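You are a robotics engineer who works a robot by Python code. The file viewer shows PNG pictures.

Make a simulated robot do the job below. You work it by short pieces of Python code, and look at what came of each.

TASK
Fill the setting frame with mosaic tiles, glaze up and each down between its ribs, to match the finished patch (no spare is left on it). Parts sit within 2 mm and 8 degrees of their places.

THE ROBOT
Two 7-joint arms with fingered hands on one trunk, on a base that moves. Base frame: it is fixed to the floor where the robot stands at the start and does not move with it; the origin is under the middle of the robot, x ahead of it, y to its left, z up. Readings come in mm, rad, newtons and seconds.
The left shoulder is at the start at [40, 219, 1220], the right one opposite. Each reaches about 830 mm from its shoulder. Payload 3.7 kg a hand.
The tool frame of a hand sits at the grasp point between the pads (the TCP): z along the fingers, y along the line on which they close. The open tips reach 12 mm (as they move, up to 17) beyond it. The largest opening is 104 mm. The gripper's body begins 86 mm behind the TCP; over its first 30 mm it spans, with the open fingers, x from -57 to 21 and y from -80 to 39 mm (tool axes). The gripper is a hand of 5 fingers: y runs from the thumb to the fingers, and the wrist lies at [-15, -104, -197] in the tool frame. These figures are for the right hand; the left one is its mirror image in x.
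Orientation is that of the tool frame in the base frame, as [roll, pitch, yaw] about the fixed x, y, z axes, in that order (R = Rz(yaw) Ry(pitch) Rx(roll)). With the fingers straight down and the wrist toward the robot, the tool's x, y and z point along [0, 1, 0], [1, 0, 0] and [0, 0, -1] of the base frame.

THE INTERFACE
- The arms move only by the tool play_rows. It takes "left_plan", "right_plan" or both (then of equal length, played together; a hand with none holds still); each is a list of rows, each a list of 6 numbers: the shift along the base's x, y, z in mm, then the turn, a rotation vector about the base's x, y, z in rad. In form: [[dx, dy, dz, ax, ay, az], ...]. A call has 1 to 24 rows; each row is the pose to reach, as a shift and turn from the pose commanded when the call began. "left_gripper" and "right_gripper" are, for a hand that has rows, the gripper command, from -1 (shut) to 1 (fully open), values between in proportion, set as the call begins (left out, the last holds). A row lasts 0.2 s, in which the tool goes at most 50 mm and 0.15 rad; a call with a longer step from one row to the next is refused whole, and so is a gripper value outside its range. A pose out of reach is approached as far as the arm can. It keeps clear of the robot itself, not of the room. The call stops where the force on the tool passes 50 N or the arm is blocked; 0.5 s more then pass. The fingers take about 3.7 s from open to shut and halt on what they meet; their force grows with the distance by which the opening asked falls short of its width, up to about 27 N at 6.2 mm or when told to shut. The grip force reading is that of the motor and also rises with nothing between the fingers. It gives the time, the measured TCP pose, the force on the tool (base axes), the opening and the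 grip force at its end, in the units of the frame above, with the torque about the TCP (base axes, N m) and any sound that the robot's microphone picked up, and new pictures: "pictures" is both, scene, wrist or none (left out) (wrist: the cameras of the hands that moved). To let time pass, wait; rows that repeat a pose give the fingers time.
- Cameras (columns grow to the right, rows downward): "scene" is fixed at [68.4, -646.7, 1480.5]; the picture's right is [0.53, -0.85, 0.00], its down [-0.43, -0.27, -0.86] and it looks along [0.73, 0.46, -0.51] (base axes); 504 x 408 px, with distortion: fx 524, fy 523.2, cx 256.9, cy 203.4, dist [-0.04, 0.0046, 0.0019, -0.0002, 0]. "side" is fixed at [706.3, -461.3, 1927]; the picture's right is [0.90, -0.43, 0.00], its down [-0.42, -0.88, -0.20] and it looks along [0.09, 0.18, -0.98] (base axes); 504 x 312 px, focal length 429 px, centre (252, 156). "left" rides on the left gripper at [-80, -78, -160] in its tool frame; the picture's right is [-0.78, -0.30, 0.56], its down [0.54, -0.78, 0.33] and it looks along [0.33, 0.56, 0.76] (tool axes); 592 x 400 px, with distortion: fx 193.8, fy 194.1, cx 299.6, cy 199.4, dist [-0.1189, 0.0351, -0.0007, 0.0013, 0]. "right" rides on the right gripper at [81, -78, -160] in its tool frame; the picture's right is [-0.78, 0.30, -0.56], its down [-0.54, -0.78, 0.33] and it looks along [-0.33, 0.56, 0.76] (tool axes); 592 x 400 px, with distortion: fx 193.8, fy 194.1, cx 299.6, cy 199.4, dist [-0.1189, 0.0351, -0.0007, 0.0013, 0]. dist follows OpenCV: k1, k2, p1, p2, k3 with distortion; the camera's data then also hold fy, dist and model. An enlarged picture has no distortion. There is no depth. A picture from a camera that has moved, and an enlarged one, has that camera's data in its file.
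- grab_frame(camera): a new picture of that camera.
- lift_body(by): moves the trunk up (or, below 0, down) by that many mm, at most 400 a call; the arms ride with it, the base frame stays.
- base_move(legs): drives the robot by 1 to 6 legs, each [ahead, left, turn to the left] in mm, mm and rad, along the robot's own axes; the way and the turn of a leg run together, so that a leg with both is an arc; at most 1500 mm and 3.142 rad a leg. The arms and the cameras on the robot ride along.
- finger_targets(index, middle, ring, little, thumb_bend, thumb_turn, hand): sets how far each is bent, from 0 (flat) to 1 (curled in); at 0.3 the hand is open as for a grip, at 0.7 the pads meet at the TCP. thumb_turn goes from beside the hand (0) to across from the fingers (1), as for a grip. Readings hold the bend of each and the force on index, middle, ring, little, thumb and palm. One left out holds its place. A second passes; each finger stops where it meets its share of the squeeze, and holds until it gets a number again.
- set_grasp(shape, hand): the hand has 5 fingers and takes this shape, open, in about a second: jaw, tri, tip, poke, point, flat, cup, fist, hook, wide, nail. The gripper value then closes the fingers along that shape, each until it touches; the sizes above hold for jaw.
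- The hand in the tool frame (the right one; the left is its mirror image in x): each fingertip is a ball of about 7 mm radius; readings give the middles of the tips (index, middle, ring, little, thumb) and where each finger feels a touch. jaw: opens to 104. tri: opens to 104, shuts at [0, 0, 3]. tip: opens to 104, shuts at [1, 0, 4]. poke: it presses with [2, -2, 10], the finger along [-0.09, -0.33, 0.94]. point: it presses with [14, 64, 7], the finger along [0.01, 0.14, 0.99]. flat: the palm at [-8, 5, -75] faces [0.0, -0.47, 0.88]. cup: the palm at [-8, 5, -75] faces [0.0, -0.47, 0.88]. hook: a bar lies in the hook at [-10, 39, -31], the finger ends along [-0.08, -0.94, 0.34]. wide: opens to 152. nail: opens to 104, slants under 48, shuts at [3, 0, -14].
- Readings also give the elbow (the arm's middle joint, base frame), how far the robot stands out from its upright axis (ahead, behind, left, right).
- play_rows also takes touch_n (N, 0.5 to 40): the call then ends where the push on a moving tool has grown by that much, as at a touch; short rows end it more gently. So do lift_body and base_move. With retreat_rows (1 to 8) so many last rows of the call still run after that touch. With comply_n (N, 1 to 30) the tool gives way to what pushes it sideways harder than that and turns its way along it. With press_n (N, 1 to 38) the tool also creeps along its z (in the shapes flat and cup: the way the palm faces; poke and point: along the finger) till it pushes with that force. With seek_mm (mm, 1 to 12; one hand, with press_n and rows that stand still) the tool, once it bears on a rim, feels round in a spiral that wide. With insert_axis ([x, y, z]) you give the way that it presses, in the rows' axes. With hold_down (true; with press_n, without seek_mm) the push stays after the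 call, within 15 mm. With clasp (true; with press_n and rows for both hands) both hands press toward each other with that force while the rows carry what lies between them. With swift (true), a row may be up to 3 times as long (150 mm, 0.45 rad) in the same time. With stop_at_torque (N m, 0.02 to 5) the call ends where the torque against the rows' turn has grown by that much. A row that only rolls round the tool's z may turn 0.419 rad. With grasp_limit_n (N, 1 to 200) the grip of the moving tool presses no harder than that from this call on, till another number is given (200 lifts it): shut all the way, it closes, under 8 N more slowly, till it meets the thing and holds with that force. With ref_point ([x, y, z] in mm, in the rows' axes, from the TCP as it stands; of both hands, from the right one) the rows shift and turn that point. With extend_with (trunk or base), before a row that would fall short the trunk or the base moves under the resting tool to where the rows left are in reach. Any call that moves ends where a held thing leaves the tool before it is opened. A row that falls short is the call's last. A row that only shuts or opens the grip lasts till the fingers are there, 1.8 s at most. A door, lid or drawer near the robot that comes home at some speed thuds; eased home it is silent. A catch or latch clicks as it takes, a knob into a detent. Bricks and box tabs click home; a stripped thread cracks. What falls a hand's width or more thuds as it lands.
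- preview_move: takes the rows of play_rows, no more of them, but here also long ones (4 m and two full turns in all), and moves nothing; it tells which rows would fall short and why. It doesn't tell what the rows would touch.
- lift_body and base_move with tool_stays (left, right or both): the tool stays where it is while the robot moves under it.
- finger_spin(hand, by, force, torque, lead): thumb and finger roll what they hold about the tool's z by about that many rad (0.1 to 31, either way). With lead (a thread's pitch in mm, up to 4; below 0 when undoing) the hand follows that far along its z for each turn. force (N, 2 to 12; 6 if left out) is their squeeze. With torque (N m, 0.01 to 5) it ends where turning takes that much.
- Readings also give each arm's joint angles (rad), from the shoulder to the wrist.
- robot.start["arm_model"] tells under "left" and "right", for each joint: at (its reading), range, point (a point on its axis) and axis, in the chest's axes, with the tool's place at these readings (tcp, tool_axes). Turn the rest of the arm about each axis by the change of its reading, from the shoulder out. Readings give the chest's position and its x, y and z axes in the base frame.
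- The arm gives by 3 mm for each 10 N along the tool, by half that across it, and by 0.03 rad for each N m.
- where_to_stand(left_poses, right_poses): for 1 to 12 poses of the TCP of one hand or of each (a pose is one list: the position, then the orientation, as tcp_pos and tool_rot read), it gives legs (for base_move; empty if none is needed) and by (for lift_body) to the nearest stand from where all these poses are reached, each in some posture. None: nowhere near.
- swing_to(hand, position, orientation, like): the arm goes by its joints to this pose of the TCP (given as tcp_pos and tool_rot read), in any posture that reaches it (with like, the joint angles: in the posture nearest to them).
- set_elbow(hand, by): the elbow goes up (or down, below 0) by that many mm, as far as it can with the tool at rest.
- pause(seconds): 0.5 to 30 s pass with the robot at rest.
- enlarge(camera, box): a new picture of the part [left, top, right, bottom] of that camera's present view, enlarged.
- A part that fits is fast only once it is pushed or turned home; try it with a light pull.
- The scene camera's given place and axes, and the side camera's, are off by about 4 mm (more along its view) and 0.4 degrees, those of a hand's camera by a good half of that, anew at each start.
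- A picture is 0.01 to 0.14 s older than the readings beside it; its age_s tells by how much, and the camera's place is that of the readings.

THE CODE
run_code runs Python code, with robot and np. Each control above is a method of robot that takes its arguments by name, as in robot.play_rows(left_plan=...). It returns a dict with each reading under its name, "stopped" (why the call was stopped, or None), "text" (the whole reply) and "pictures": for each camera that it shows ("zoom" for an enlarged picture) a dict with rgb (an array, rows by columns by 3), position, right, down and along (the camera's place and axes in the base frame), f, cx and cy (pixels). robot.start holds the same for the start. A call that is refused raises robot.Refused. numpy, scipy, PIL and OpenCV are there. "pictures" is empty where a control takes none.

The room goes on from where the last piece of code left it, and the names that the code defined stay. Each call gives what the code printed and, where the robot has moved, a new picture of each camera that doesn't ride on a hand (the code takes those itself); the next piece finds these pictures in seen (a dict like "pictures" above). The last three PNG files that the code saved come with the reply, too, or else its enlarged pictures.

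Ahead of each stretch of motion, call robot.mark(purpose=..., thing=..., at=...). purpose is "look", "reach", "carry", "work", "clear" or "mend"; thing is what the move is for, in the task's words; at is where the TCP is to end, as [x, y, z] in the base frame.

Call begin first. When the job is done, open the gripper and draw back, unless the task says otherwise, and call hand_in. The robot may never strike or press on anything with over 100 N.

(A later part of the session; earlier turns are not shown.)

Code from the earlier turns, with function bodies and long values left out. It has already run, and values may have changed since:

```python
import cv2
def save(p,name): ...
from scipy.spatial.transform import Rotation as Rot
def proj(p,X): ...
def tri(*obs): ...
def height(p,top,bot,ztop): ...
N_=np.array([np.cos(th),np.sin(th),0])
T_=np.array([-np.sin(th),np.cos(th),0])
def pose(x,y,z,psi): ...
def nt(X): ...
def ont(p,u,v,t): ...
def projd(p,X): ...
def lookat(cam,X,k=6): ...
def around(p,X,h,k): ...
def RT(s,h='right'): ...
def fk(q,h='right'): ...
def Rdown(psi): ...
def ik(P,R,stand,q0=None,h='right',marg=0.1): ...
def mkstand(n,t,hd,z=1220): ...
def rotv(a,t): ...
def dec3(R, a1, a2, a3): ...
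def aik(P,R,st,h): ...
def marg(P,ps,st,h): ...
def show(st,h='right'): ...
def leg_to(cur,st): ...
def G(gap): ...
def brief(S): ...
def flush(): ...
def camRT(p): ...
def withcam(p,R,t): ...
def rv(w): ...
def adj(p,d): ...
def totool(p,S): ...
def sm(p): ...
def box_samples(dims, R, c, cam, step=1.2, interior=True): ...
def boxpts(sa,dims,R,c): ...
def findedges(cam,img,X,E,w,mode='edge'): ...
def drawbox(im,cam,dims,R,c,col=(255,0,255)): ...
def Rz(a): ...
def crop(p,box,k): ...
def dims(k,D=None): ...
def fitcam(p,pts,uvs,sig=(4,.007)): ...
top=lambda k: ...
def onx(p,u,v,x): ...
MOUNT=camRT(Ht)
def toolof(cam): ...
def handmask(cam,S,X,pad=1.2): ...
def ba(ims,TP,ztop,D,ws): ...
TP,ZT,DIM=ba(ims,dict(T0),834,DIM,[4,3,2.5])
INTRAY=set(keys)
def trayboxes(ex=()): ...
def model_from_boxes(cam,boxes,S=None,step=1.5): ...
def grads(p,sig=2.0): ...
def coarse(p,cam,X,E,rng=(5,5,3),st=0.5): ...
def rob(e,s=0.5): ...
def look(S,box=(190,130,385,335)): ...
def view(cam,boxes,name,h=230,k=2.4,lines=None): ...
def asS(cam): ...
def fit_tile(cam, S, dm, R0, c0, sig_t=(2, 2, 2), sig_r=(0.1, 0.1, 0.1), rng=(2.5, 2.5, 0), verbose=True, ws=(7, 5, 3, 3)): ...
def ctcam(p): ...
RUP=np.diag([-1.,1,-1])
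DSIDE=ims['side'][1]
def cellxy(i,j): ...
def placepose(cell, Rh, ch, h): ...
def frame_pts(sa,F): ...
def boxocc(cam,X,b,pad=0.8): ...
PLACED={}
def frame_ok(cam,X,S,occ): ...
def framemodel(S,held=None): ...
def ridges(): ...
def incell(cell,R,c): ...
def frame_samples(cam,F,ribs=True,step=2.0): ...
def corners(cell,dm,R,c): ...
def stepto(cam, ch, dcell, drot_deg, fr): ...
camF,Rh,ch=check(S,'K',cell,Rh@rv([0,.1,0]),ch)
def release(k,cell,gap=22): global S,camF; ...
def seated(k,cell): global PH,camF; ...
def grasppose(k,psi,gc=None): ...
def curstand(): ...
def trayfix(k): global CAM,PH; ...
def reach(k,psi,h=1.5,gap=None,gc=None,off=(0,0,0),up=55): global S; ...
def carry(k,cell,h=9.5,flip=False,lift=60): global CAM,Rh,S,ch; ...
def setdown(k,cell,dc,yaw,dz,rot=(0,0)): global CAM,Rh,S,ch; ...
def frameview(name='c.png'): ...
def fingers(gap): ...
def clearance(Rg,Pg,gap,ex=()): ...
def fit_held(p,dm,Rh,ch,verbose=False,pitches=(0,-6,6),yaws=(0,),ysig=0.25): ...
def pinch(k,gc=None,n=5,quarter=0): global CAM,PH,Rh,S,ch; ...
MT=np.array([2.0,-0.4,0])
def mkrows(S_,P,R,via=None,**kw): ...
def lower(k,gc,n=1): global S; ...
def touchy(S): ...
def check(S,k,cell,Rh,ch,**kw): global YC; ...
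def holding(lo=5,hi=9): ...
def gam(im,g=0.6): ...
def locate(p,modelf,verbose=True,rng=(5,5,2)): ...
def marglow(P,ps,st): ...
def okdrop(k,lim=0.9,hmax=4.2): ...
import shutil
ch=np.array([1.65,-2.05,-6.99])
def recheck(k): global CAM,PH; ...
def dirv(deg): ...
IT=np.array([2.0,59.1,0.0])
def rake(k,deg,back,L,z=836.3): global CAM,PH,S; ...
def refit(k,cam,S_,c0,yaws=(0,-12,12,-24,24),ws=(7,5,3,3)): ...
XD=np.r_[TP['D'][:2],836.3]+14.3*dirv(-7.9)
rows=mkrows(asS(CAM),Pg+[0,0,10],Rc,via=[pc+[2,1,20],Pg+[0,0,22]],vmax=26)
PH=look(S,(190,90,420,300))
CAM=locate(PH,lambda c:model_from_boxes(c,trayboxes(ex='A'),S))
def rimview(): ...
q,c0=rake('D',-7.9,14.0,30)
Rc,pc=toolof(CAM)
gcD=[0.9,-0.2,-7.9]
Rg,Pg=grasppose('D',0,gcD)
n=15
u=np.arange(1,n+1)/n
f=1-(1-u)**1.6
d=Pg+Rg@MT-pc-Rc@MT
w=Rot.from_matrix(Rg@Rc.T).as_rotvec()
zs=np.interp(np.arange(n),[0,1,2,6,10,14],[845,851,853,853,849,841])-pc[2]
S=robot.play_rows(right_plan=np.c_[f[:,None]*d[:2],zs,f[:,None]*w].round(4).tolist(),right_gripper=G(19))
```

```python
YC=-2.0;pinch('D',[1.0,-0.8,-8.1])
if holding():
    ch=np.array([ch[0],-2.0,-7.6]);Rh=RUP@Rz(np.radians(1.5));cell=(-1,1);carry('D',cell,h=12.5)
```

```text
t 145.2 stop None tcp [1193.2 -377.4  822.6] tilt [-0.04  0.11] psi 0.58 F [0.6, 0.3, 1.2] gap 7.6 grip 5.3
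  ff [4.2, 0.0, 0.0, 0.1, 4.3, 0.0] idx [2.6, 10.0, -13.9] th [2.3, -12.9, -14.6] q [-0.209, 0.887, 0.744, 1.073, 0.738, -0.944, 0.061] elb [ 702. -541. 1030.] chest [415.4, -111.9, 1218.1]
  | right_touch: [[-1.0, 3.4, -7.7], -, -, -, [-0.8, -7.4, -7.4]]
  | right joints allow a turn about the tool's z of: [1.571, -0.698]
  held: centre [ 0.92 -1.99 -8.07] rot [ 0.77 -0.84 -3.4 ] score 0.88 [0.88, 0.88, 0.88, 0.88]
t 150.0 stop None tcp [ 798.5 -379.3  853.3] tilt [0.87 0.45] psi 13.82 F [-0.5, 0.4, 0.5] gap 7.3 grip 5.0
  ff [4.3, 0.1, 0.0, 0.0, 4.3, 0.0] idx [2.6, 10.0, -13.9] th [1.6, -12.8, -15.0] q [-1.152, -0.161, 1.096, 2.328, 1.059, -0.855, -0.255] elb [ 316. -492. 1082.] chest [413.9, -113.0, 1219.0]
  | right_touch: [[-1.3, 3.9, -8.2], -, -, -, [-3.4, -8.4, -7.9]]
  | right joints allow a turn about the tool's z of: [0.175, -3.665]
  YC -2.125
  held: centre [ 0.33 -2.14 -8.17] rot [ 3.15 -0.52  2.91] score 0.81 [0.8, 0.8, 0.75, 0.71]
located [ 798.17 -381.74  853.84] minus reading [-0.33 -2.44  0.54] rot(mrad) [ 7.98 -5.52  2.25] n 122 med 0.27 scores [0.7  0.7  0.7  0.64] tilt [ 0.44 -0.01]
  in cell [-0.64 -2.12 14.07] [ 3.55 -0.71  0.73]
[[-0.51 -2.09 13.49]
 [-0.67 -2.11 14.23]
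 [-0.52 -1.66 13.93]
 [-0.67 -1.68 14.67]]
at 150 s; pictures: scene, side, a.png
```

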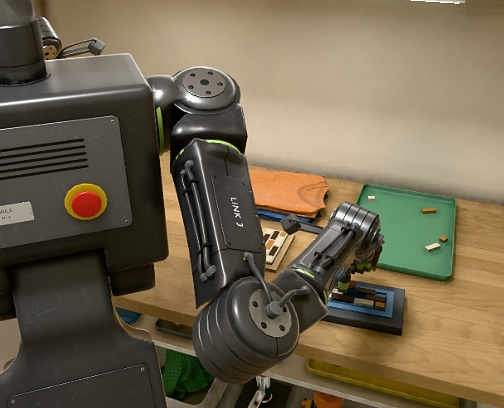

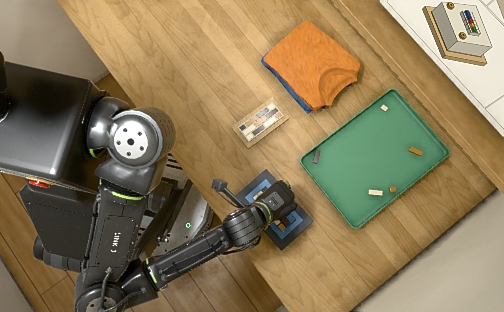

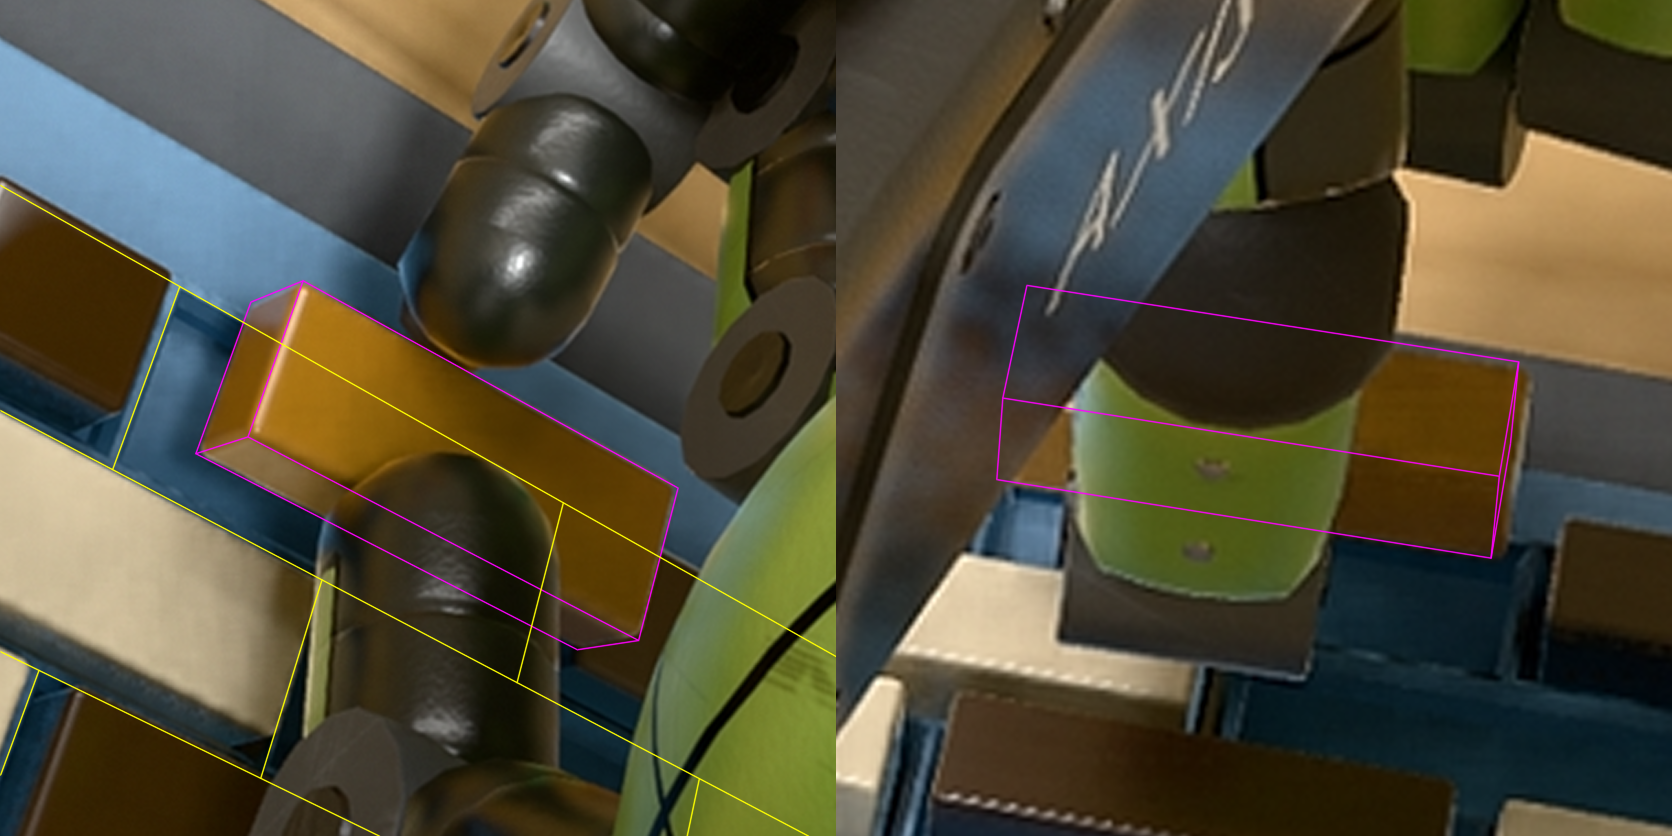

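```python
def alongray(ch,y):
    d=ch-MOUNT[1];return ch+d*(y-ch[1])/d[1]
def setdown2(k,ztcp):
    global S
    Rc,pc=toolof(CAM);d,r=incell(cell,Rc@Rh,pc+Rc@ch);co=corners(cell,dims(k),Rc@Rh,pc+Rc@ch).mean(0);dc=-(d[:2]+co[:2])/2;dz=pc[2]-ztcp;print(d,r,dc,dz)
    S=robot.play_rows(right_plan=stepto(CAM,ch,dc,[0,0,-r[2]],[(0.8,-0.08*dz),(1,-0.35*dz),(1,-0.65*dz),(1,-0.87*dz),(1,-dz)]));brief(S);recheck(k)
ch=alongray(ch,-1.35);setdown2('D',843.1)
```

```text
[ 0.24 -1.35 12.5 ] [ 3.55 -0.71  0.73] [-0.27  1.24] 10.739717017014641
t 151.3 stop None tcp [ 800.2 -378.7  843.8] tilt [0.85 0.55] psi 13.36 F [0.2, -0.5, 1.3] gap 7.3 grip 5.2
  ff [4.3, 0.0, 0.0, 0.0, 4.4, 0.0] idx [2.6, 10.0, -13.9] th [1.6, -12.8, -15.0] q [-1.155, -0.148, 1.054, 2.309, 1.025, -0.817, -0.23] elb [ 317. -495. 1085.] chest [413.9, -113.0, 1218.5]
  | right_touch: [[-1.7, 3.3, -7.9], -, -, -, [-3.1, -8.1, -7.6]]
  | right joints allow a turn about the tool's z of: [0.175, -3.665]
located [ 799.71 -380.3   843.17] minus reading [-0.49 -1.6  -0.63] rot(mrad) [ 7.59 -5.66  0.59] n 118 med 0.29 scores [0.66 0.66 0.66 0.6 ] tilt [0.44 0.13]
  in cell [-0.71  0.52  1.83] [ 3.59 -0.59  0.3 ]
[[-0.63  0.68  1.28]
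 [-0.7   0.66  2.03]
 [-0.63  0.85  1.64]
 [-0.7   0.83  2.39]]
at 151 s; pictures: scene, side, b.png
```

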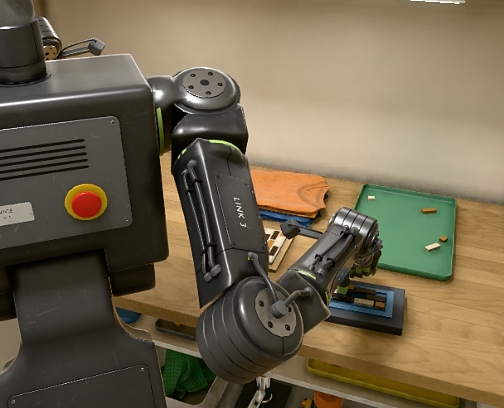

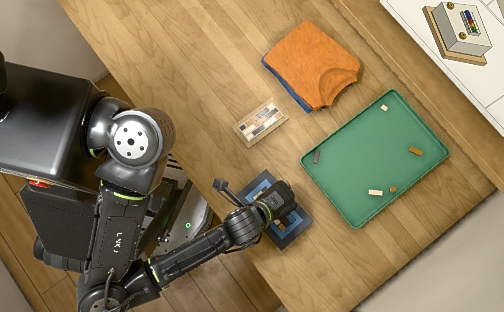

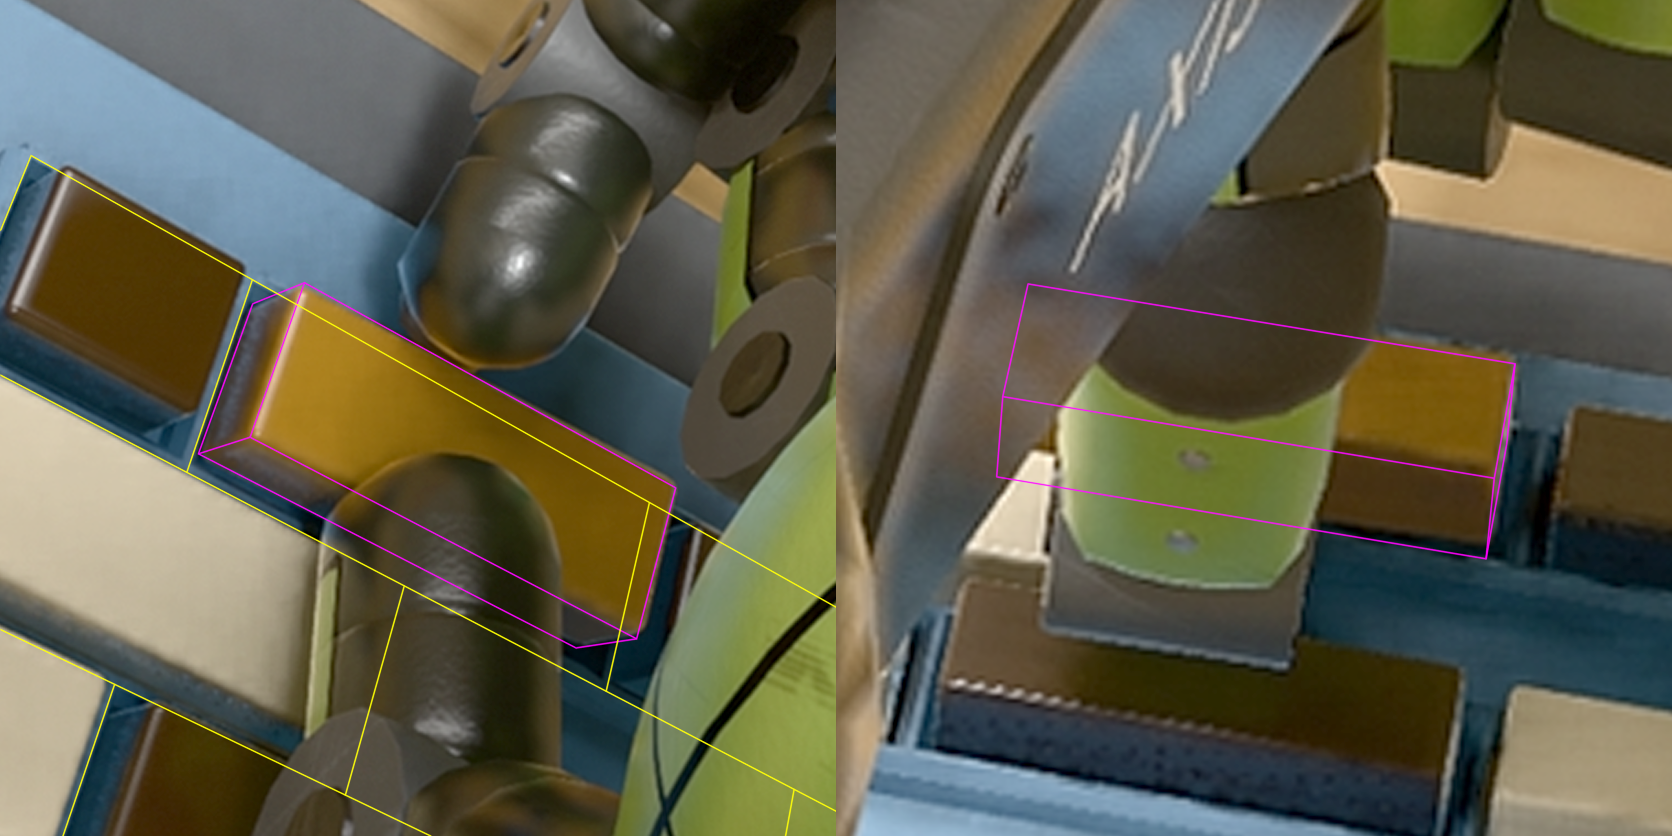

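```python
release('D',cell,gap=18);CAM=camF;shutil.copy('a.png','b.png')
d,r=incell(cell,*PLACED['D'][1:])
if np.abs(d).max()<1.3:
    z=adj(lookat('side',np.r_[TP['A'][:2],830]),DSIDE);refit('A',z,None,np.r_[TP['A'][:2],ZT-DIM[3]/2],yaws=(0,),ws=(3,2,2))
    reach('A',23,h=0.5,gc=[1.0,-0.2,-7.9],up=58);print(clearance(*toolof(CAM),18));a_,b_=frameview('c.png')
```

```text
t 153.4 stop None tcp [ 800.3 -379.9  855.6] tilt [0.87 0.44] psi 13.36 F [-0.5, -0.9, -0.7] gap 18.8 grip 0.2
  ff [0.1, 0.0, 0.1, 0.1, 0.1, 0.1] idx [2.9, 15.9, -13.9] th [2.3, -17.3, -14.9] q [-1.161, -0.154, 1.089, 2.337, 1.045, -0.848, -0.223] elb [ 316. -492. 1087.] chest [413.9, -112.9, 1218.8]
  | right joints allow a turn about the tool's z of: [0.175, -3.665]
located [ 799.52 -380.35  854.32] minus reading [-0.78 -0.45 -1.28] rot(mrad) [ 8.14 -3.83  2.06] n 128 med 0.27 scores [0.7  0.69 0.69 0.62] tilt [0.32 0.02]
  placed [-0.55  0.19  0.64] [-1.14 -0.72  1.16]
A now [1094.71 -511.92  830.12] -65.35559314711215 score 0.97
t 157.6 stop None tcp [1172.3 -290.1  824.2] tilt [0.32 0.2 ] psi 23.1 F [-0.4, 0.3, 0.1] gap 18.8 grip 0.1
  ff [0.0, 0.0, 0.1, 0.0, 0.0, 0.0] idx [2.9, 15.9, -13.9] th [2.3, -17.3, -14.9] q [-0.23, 0.883, 0.627, 1.213, 0.965, -0.949, -0.211] elb [ 697. -544. 1029.] chest [416.4, -112.9, 1218.3]
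  | right joints allow a turn about the tool's z of: [2.269, -0.873]
located [1172.88 -291.28  823.31] minus reading [ 0.58 -1.18 -0.89] rot(mrad) [5.59 0.35 0.42] n 69 med 0.22 scores [0.73 0.73 0.73 0.73] tilt [0.1  0.09]
  tile centre in ct [ 1.44  1.08 -6.81]
{'A': 3.4}
at 158 s; pictures: scene, side, b.png, a.png, c.png
```

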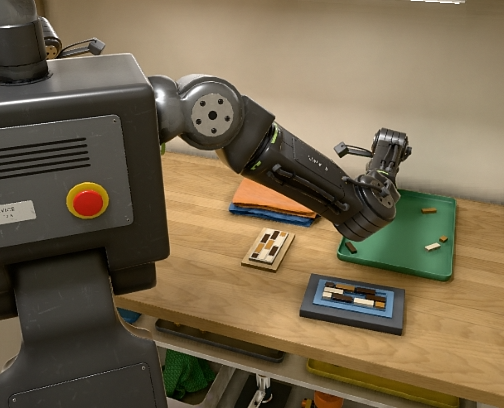

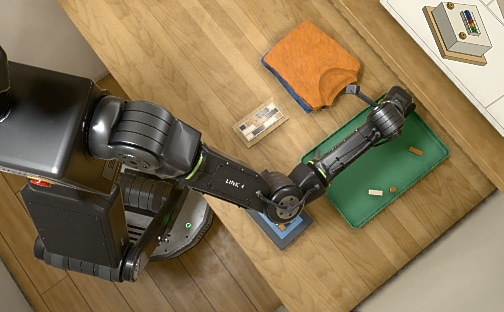

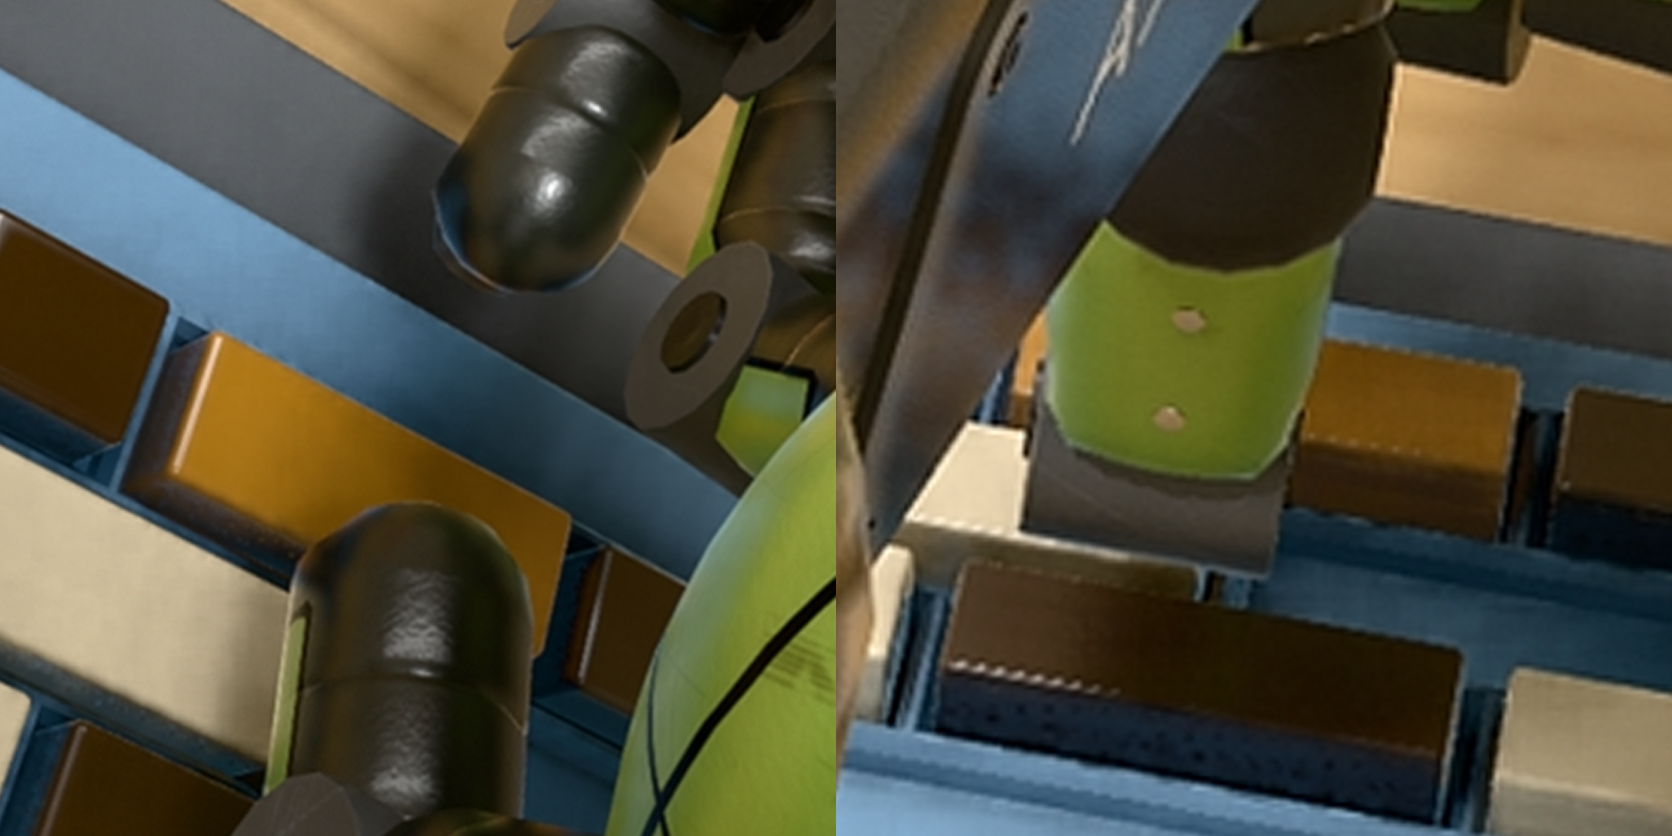

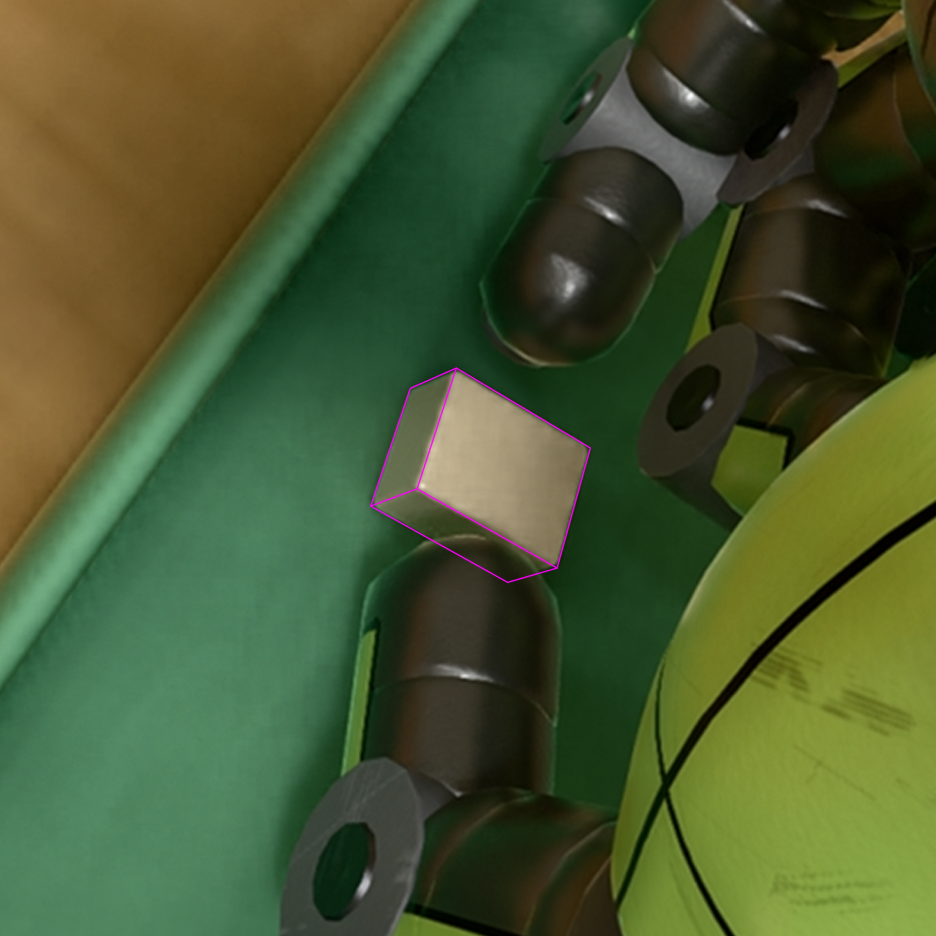

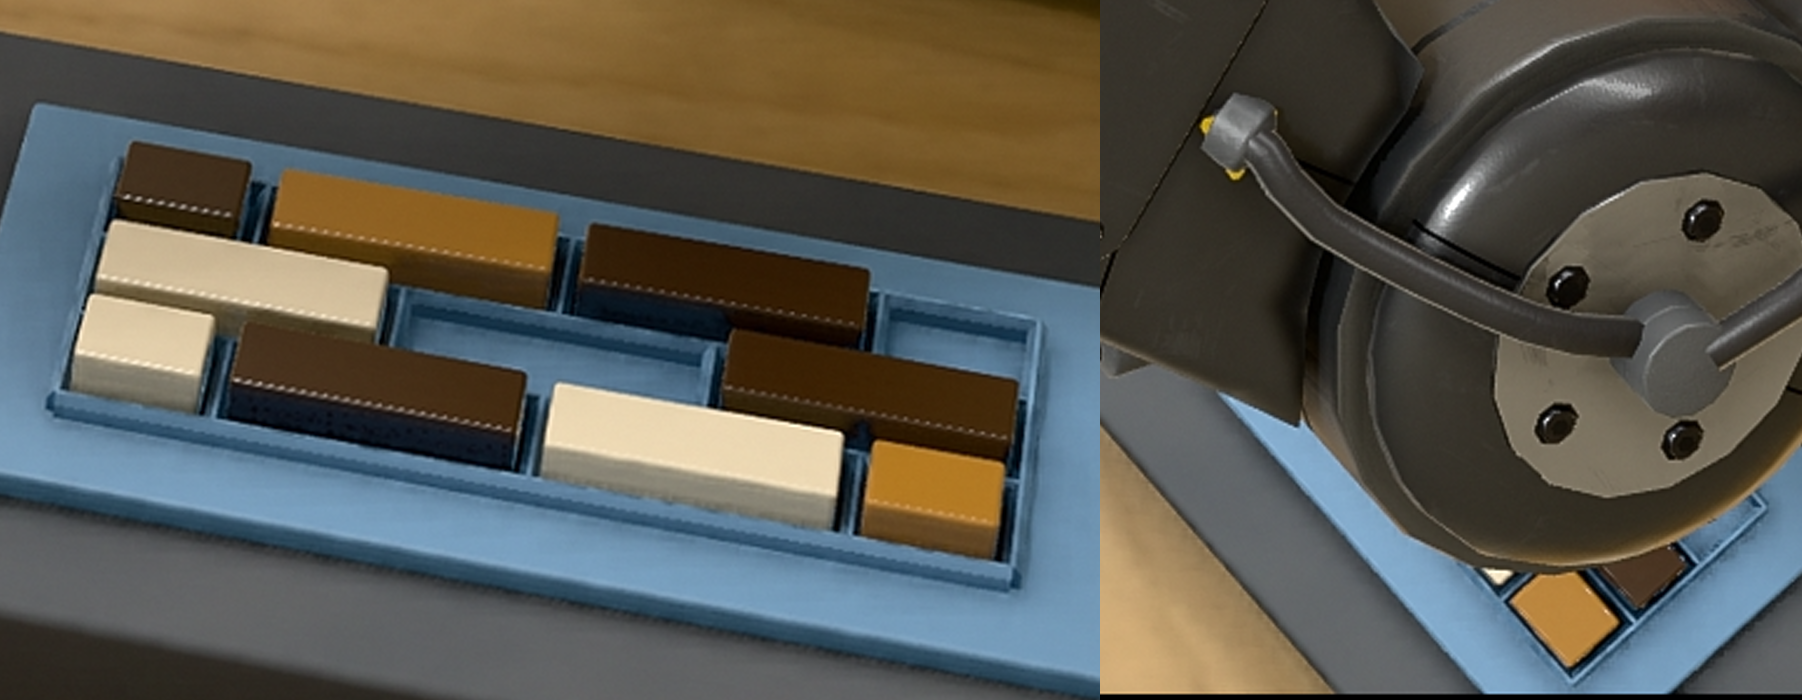

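```python
YC=-1.8;pinch('A',[1.0,-0.6,-8.1])
if holding():
    ch=np.array([ch[0],-1.8,-7.6]);Rh=RUP@Rz(np.radians(2));cell=(2.5,1);carry('A',cell,h=12)
```

```text
t 159.1 stop None tcp [1173.7 -288.9  822.7] tilt [0.4  0.17] psi 23.04 F [-0.7, 0.0, 1.3] gap 7.2 grip 5.0
  ff [4.1, 0.1, 0.1, 0.1, 4.0, 0.1] idx [3.6, 8.3, -13.8] th [3.0, -13.6, -15.2] q [-0.22, 0.885, 0.618, 1.201, 0.965, -0.946, -0.215] elb [ 699. -541. 1028.] chest [416.2, -112.9, 1218.3]
  | right_touch: [[-0.4, 3.5, -8.3], -, -, -, [0.3, -8.0, -8.5]]
  | right joints allow a turn about the tool's z of: [2.094, -0.873]
  held: centre [ 1.68 -1.82 -7.68] rot [ 2.24 -1.66  1.99] score 0.91 [0.91, 0.91, 0.91, 0.91]
t 163.7 stop None tcp [ 820.7 -445.3  852.3] tilt [0.33 0.26] psi 13.93 F [-0.3, -0.4, -1.0] gap 6.6 grip 5.4
  ff [4.2, 0.0, 0.1, 0.0, 4.4, 0.0] idx [3.6, 8.3, -13.8] th [3.0, -13.6, -15.2] q [-1.093, -0.072, 1.258, 2.112, 1.262, -0.944, -0.454] elb [ 338. -507. 1065.] chest [413.4, -113.4, 1219.8]
  | right_touch: [[0.5, 3.9, -8.1], -, -, -, [-1.0, -7.8, -6.2]]
  | right joints allow a turn about the tool's z of: [0.873, -3.142]
  YC -1.875
  held: centre [ 1.28 -1.91 -7.36] rot [ 4.52 -6.2   2.82] score 0.78 [0.78, 0.78, 0.76, 0.61]
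located [ 819.66 -447.42  851.95] minus reading [-1.04 -2.12 -0.35] rot(mrad) [10.13  4.02 -1.74] n 301 med 0.27 scores [0.71 0.7  0.7  0.69] tilt [-0.42  0.38]
  in cell [ 1.01  0.8  11.41] [ 4.12 -5.78  0.94]
[[ 1.56  0.99 10.23]
 [ 1.32  0.96 11.08]
 [ 1.48  1.19 11.8 ]
 [ 1.24  1.16 12.65]]
at 164 s; pictures: scene, side, a.png
```

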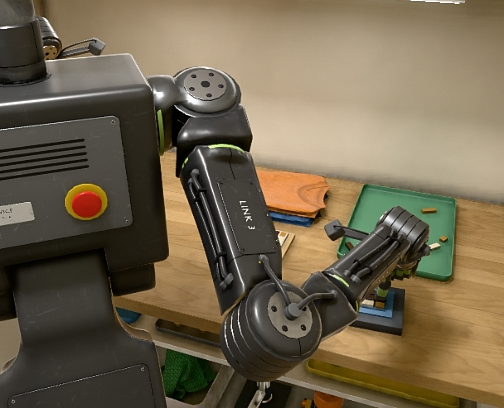

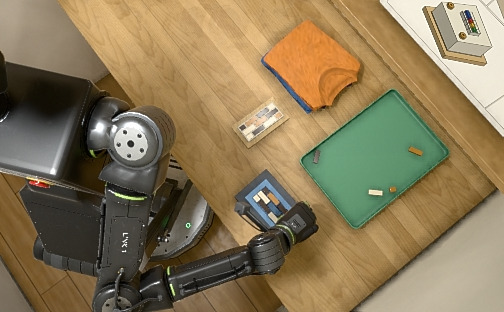

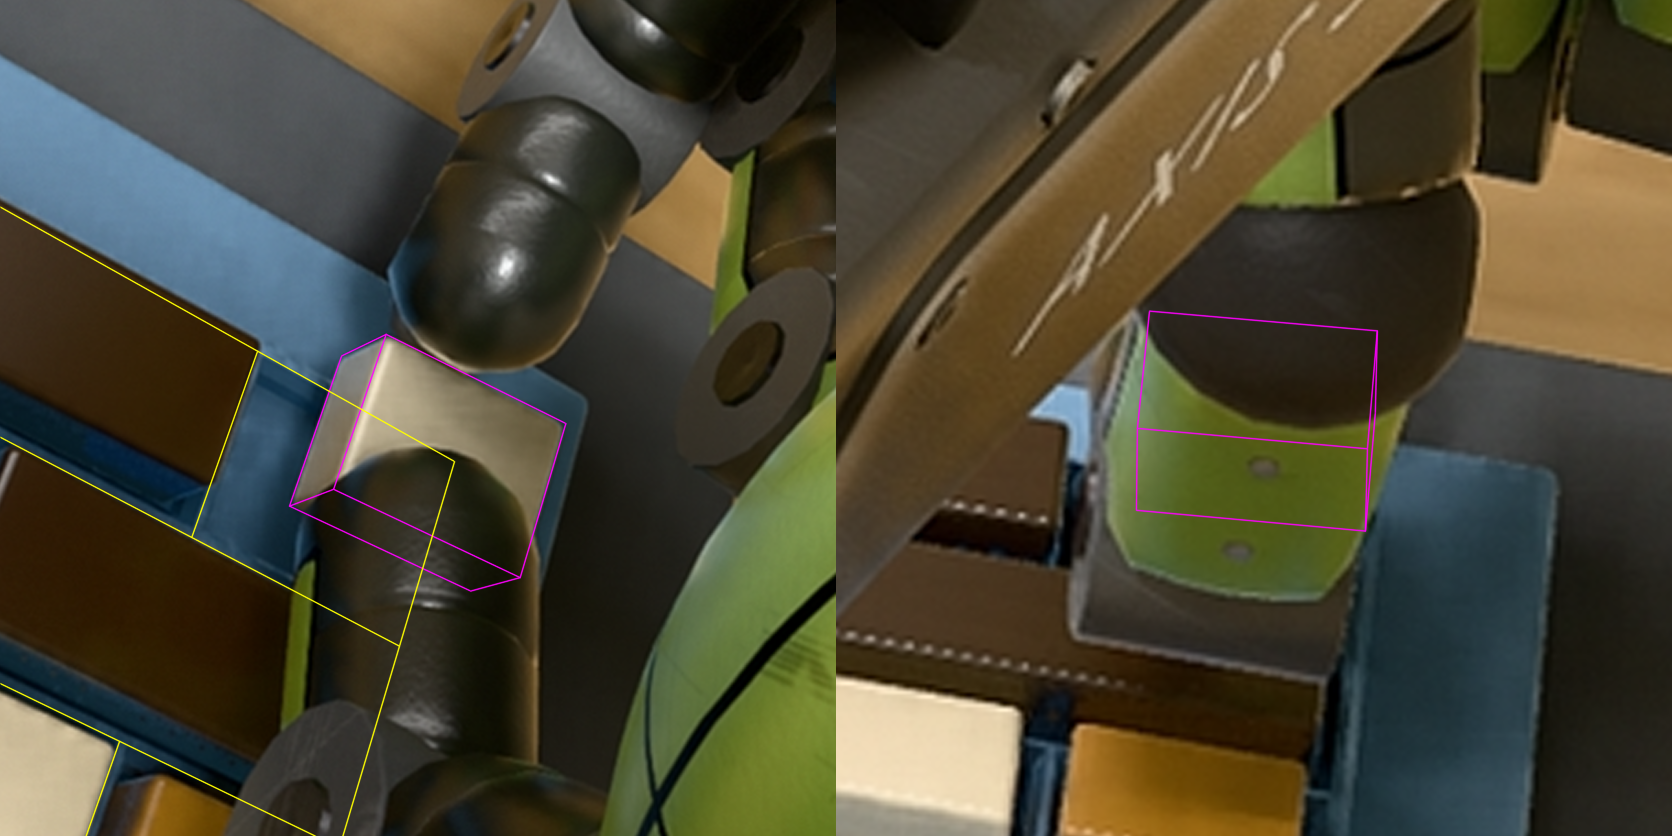

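```python
setdown2('A',843.2);print(okdrop('A'))
```

```text
[ 1.01  0.8  11.41] [ 4.12 -5.78  0.94] [-1.21 -0.94] 8.748635985772353
t 165.0 stop None tcp [ 818.2 -445.2  843.7] tilt [0.32 0.31] psi 13.25 F [-0.2, -0.1, -0.4] gap 6.6 grip 5.0
  ff [4.2, 0.0, 0.0, 0.0, 4.4, 0.0] idx [3.6, 8.3, -13.8] th [3.0, -13.6, -15.2] q [-1.155, -0.056, 1.185, 2.105, 1.26, -0.848, -0.415] elb [ 337. -520. 1084.] chest [413.3, -113.4, 1219.4]
  | right_touch: [[-0.4, 3.8, -7.8], -, -, -, [-0.6, -8.0, -6.4]]
  | right joints allow a turn about the tool's z of: [0.873, -3.316]
located [ 817.95 -446.3   843.96] minus reading [-0.25 -1.1   0.26] rot(mrad) [12.49  4.77 -1.95] n 287 med 0.26 scores [0.72 0.72 0.72 0.72] tilt [-0.42  0.42]
  in cell [-0.56 -0.53  3.43] [ 4.08 -5.78  0.14]
[[-0.1  -0.23  2.25]
 [-0.17 -0.26  3.1 ]
 [-0.18 -0.25  3.81]
 [-0.25 -0.28  4.66]]
False
at 165 s; pictures: scene, side, b.png
```

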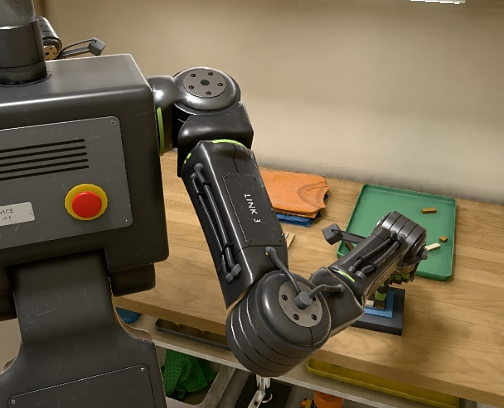

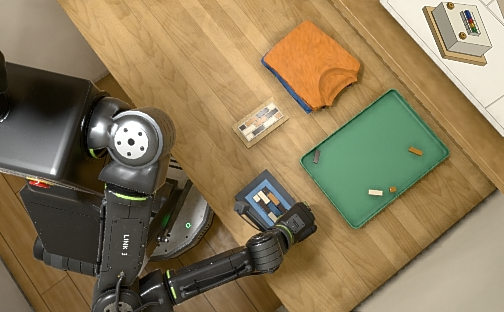

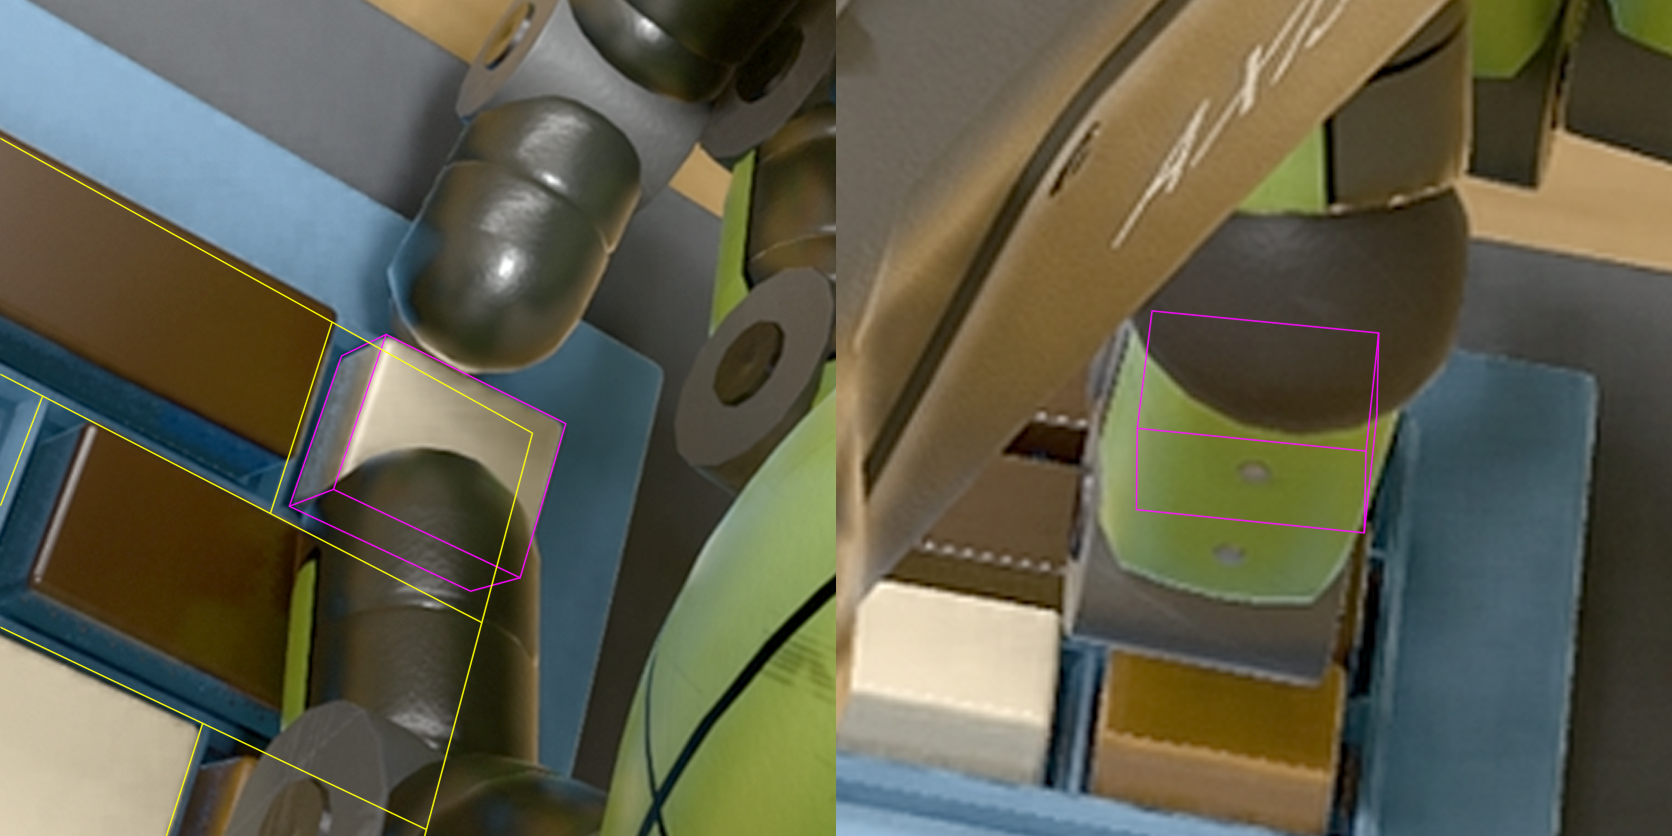

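```python
r=release('A',cell,gap=22);CAM=camF
```

```text
t 167.1 stop None tcp [ 818.8 -445.7  855.8] tilt [0.32 0.31] psi 13.25 F [0.4, 0.5, -0.4] gap 21.4 grip 0.0
  ff [0.1, 0.0, 0.1, 0.0, 0.1, 0.0] idx [2.9, 18.3, -12.6] th [2.2, -19.6, -14.9] q [-1.159, -0.056, 1.218, 2.126, 1.271, -0.88, -0.401] elb [ 335. -523. 1084.] chest [413.3, -113.3, 1219.7]
  | right joints allow a turn about the tool's z of: [5.236, -3.142]
located [ 819.15 -446.33  855.85] minus reading [ 0.35 -0.63  0.05] rot(mrad) [10.94  2.84 -1.88] n 301 med 0.25 scores [0.7  0.69 0.69 0.69] tilt [-0.42  0.47]
  placed [-0.2   0.34  0.12] [-0.06 -0.62  0.83]
at 167 s; pictures: scene, side, a.png
```

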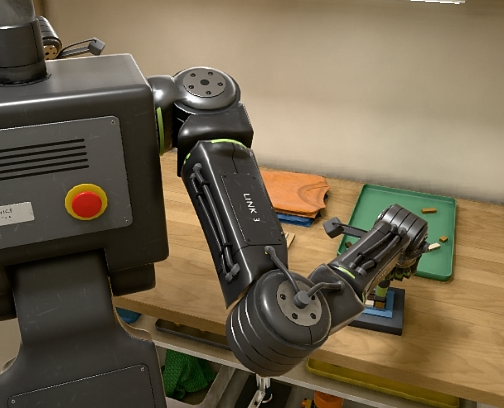

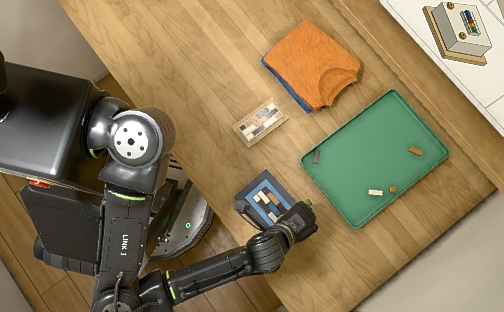

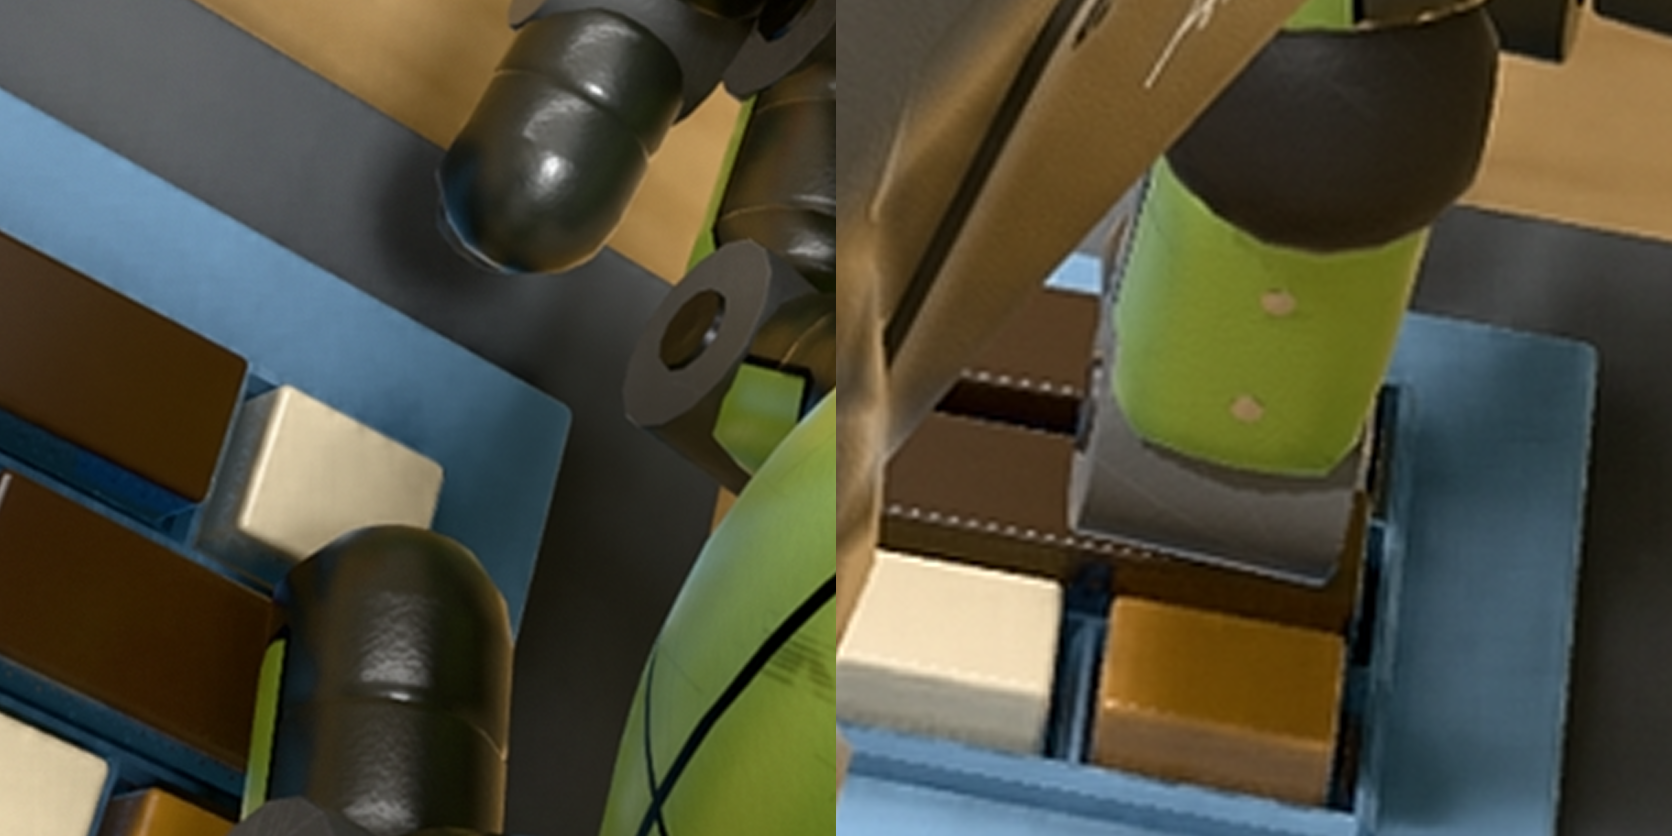

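```python
gc=[1.0,-0.2,-7.9]
print(TP['E'],INTRAY)
for psi in (18,21,24,27,30,35,41):
    Rg,Pg=grasppose('E',psi,gc);pc=toolof(CAM)[1]
    rows=mkrows(asS(CAM),Pg,Rg,via=[pc+[0,0,22],np.r_[Pg[:2],Pg[2]+58]],vmax=36)
    print(psi,Pg.round(1),marg(Pg,psi,curstand(),'right'),clearance(Rg,Pg,22),len(rows),robot.preview_move(right_plan=rows)['text'][:200])
q=lookat('side',np.r_[TP['E'][:2],ZT]);q2=lookat('scene',np.r_[TP['E'][:2],ZT])
```

```text
[1190.4  -428.53   -0.86] {'H', 'E', 'I', 'L'}
18 [1190.9 -429.4  822.2] 0.362307466080191 {'E': 2.8} 16 every row is in reach
right fingertips at the last pose, as now bent (base frame): [[1206.0, -419.0, 835.0], [1188.0, -437.0, 869.0], [1190.0, -453.0, 878.0], [1193.0, -465.0, 884.0], [1171.0, -430.0,
21 [1190.9 -429.4  822.2] 0.305457668141153 {'E': 3.2} 16 every row is in reach
right fingertips at the last pose, as now bent (base frame): [[1206.0, -418.0, 835.0], [1189.0, -437.0, 869.0], [1192.0, -453.0, 878.0], [1195.0, -465.0, 884.0], [1171.0, -431.0,
24 [1191.  -429.4  822.2] 0.2383073621657748 {'E': 3.7} 16 every row is in reach
right fingertips at the last pose, as now bent (base frame): [[1205.0, -418.0, 835.0], [1189.0, -437.0, 869.0], [1193.0, -453.0, 878.0], [1197.0, -465.0, 884.0], [1171.0, -432.0,
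27 [1191.  -429.3  822.2] 0.15485446352662097 {'E': 4.0} 16 every row is in reach
right fingertips at the last pose, as now bent (base frame): [[1204.0, -417.0, 835.0], [1190.0, -437.0, 869.0], [1194.0, -453.0, 878.0], [1199.0, -464.0, 884.0], [1171.0, -433.0,
30 [1191.1 -429.3  822.2] 0.03656437672032253 {'E': 4.4} 16 every row is in reach
right fingertips at the last pose, as now bent (base frame): [[1204.0, -416.0, 835.0], [1190.0, -437.0, 869.0], [1195.0, -453.0, 878.0], [1200.0, -464.0, 884.0], [1172.0, -434.0,
35 [1191.1 -429.2  822.2] -1 {'E': 4.9} 16 every row is in reach
right fingertips at the last pose, as now bent (base frame): [[1203.0, -415.0, 835.0], [1191.0, -437.0, 869.0], [1198.0, -452.0, 878.0], [1203.0, -463.0, 884.0], [1172.0, -436.0,
41 [1191.2 -429.2  822.2] -1 {'E': 5.3} 16 right hand would fall short: row 15, 16 (row 15: the arm is stretched; short by 7.0 mm and 0.0 rad; the last pose is in reach with the trunk moved by -50.0 mm; with extend_with the robot looks for a p
at 167 s; pictures: scene, side, 1288_zoom.png, 1290_zoom.png
```

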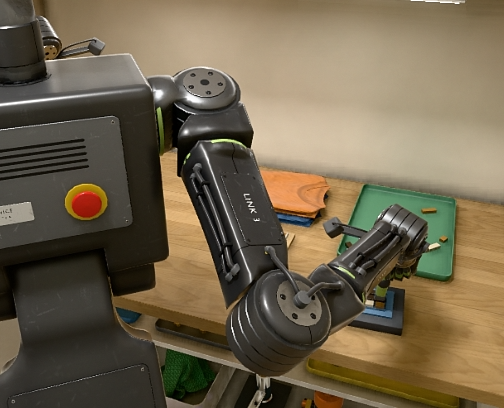

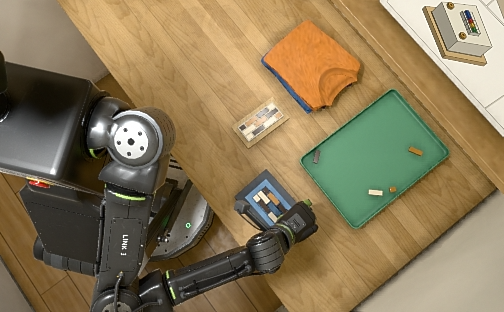

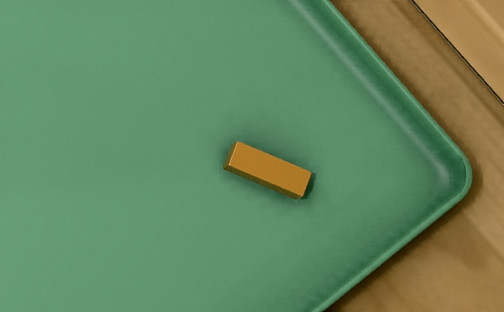

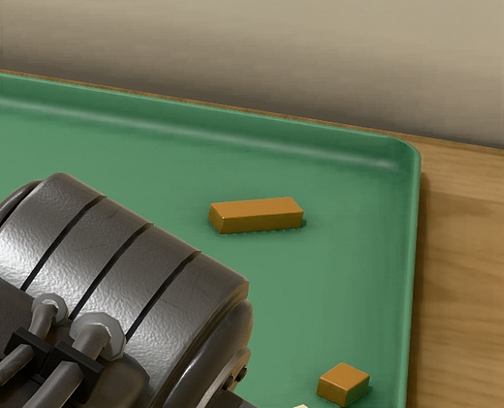

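```python
reach('E',23,h=0.7,gap=22,gc=gc,up=58)
```

```text
t 171.7 stop None tcp [1190.2 -429.1  822.1] tilt [ 0.69 -0.08] psi 22.64 F [0.3, 0.0, -0.5] gap 21.3 grip 0.0
  ff [0.1, 0.0, 0.0, 0.0, 0.1, 0.1] idx [2.9, 18.3, -12.6] th [2.2, -19.6, -14.9] q [-0.195, 1.007, 0.826, 0.705, 1.229, -0.962, -0.78] elb [ 719. -553. 1064.] chest [417.0, -113.7, 1218.8]
  | right joints allow a turn about the tool's z of: [1.92, -0.175]
located [1189.93 -430.67  822.71] minus reading [-0.27 -1.57  0.61] rot(mrad) [ 5.79 -0.91 -1.37] n 73 med 0.23 scores [0.75 0.75 0.75 0.75] tilt [ 0.37 -0.22]
  tile centre in ct [ 1.74  1.29 -7.42]
at 172 s; pictures: scene, side, a.png
```

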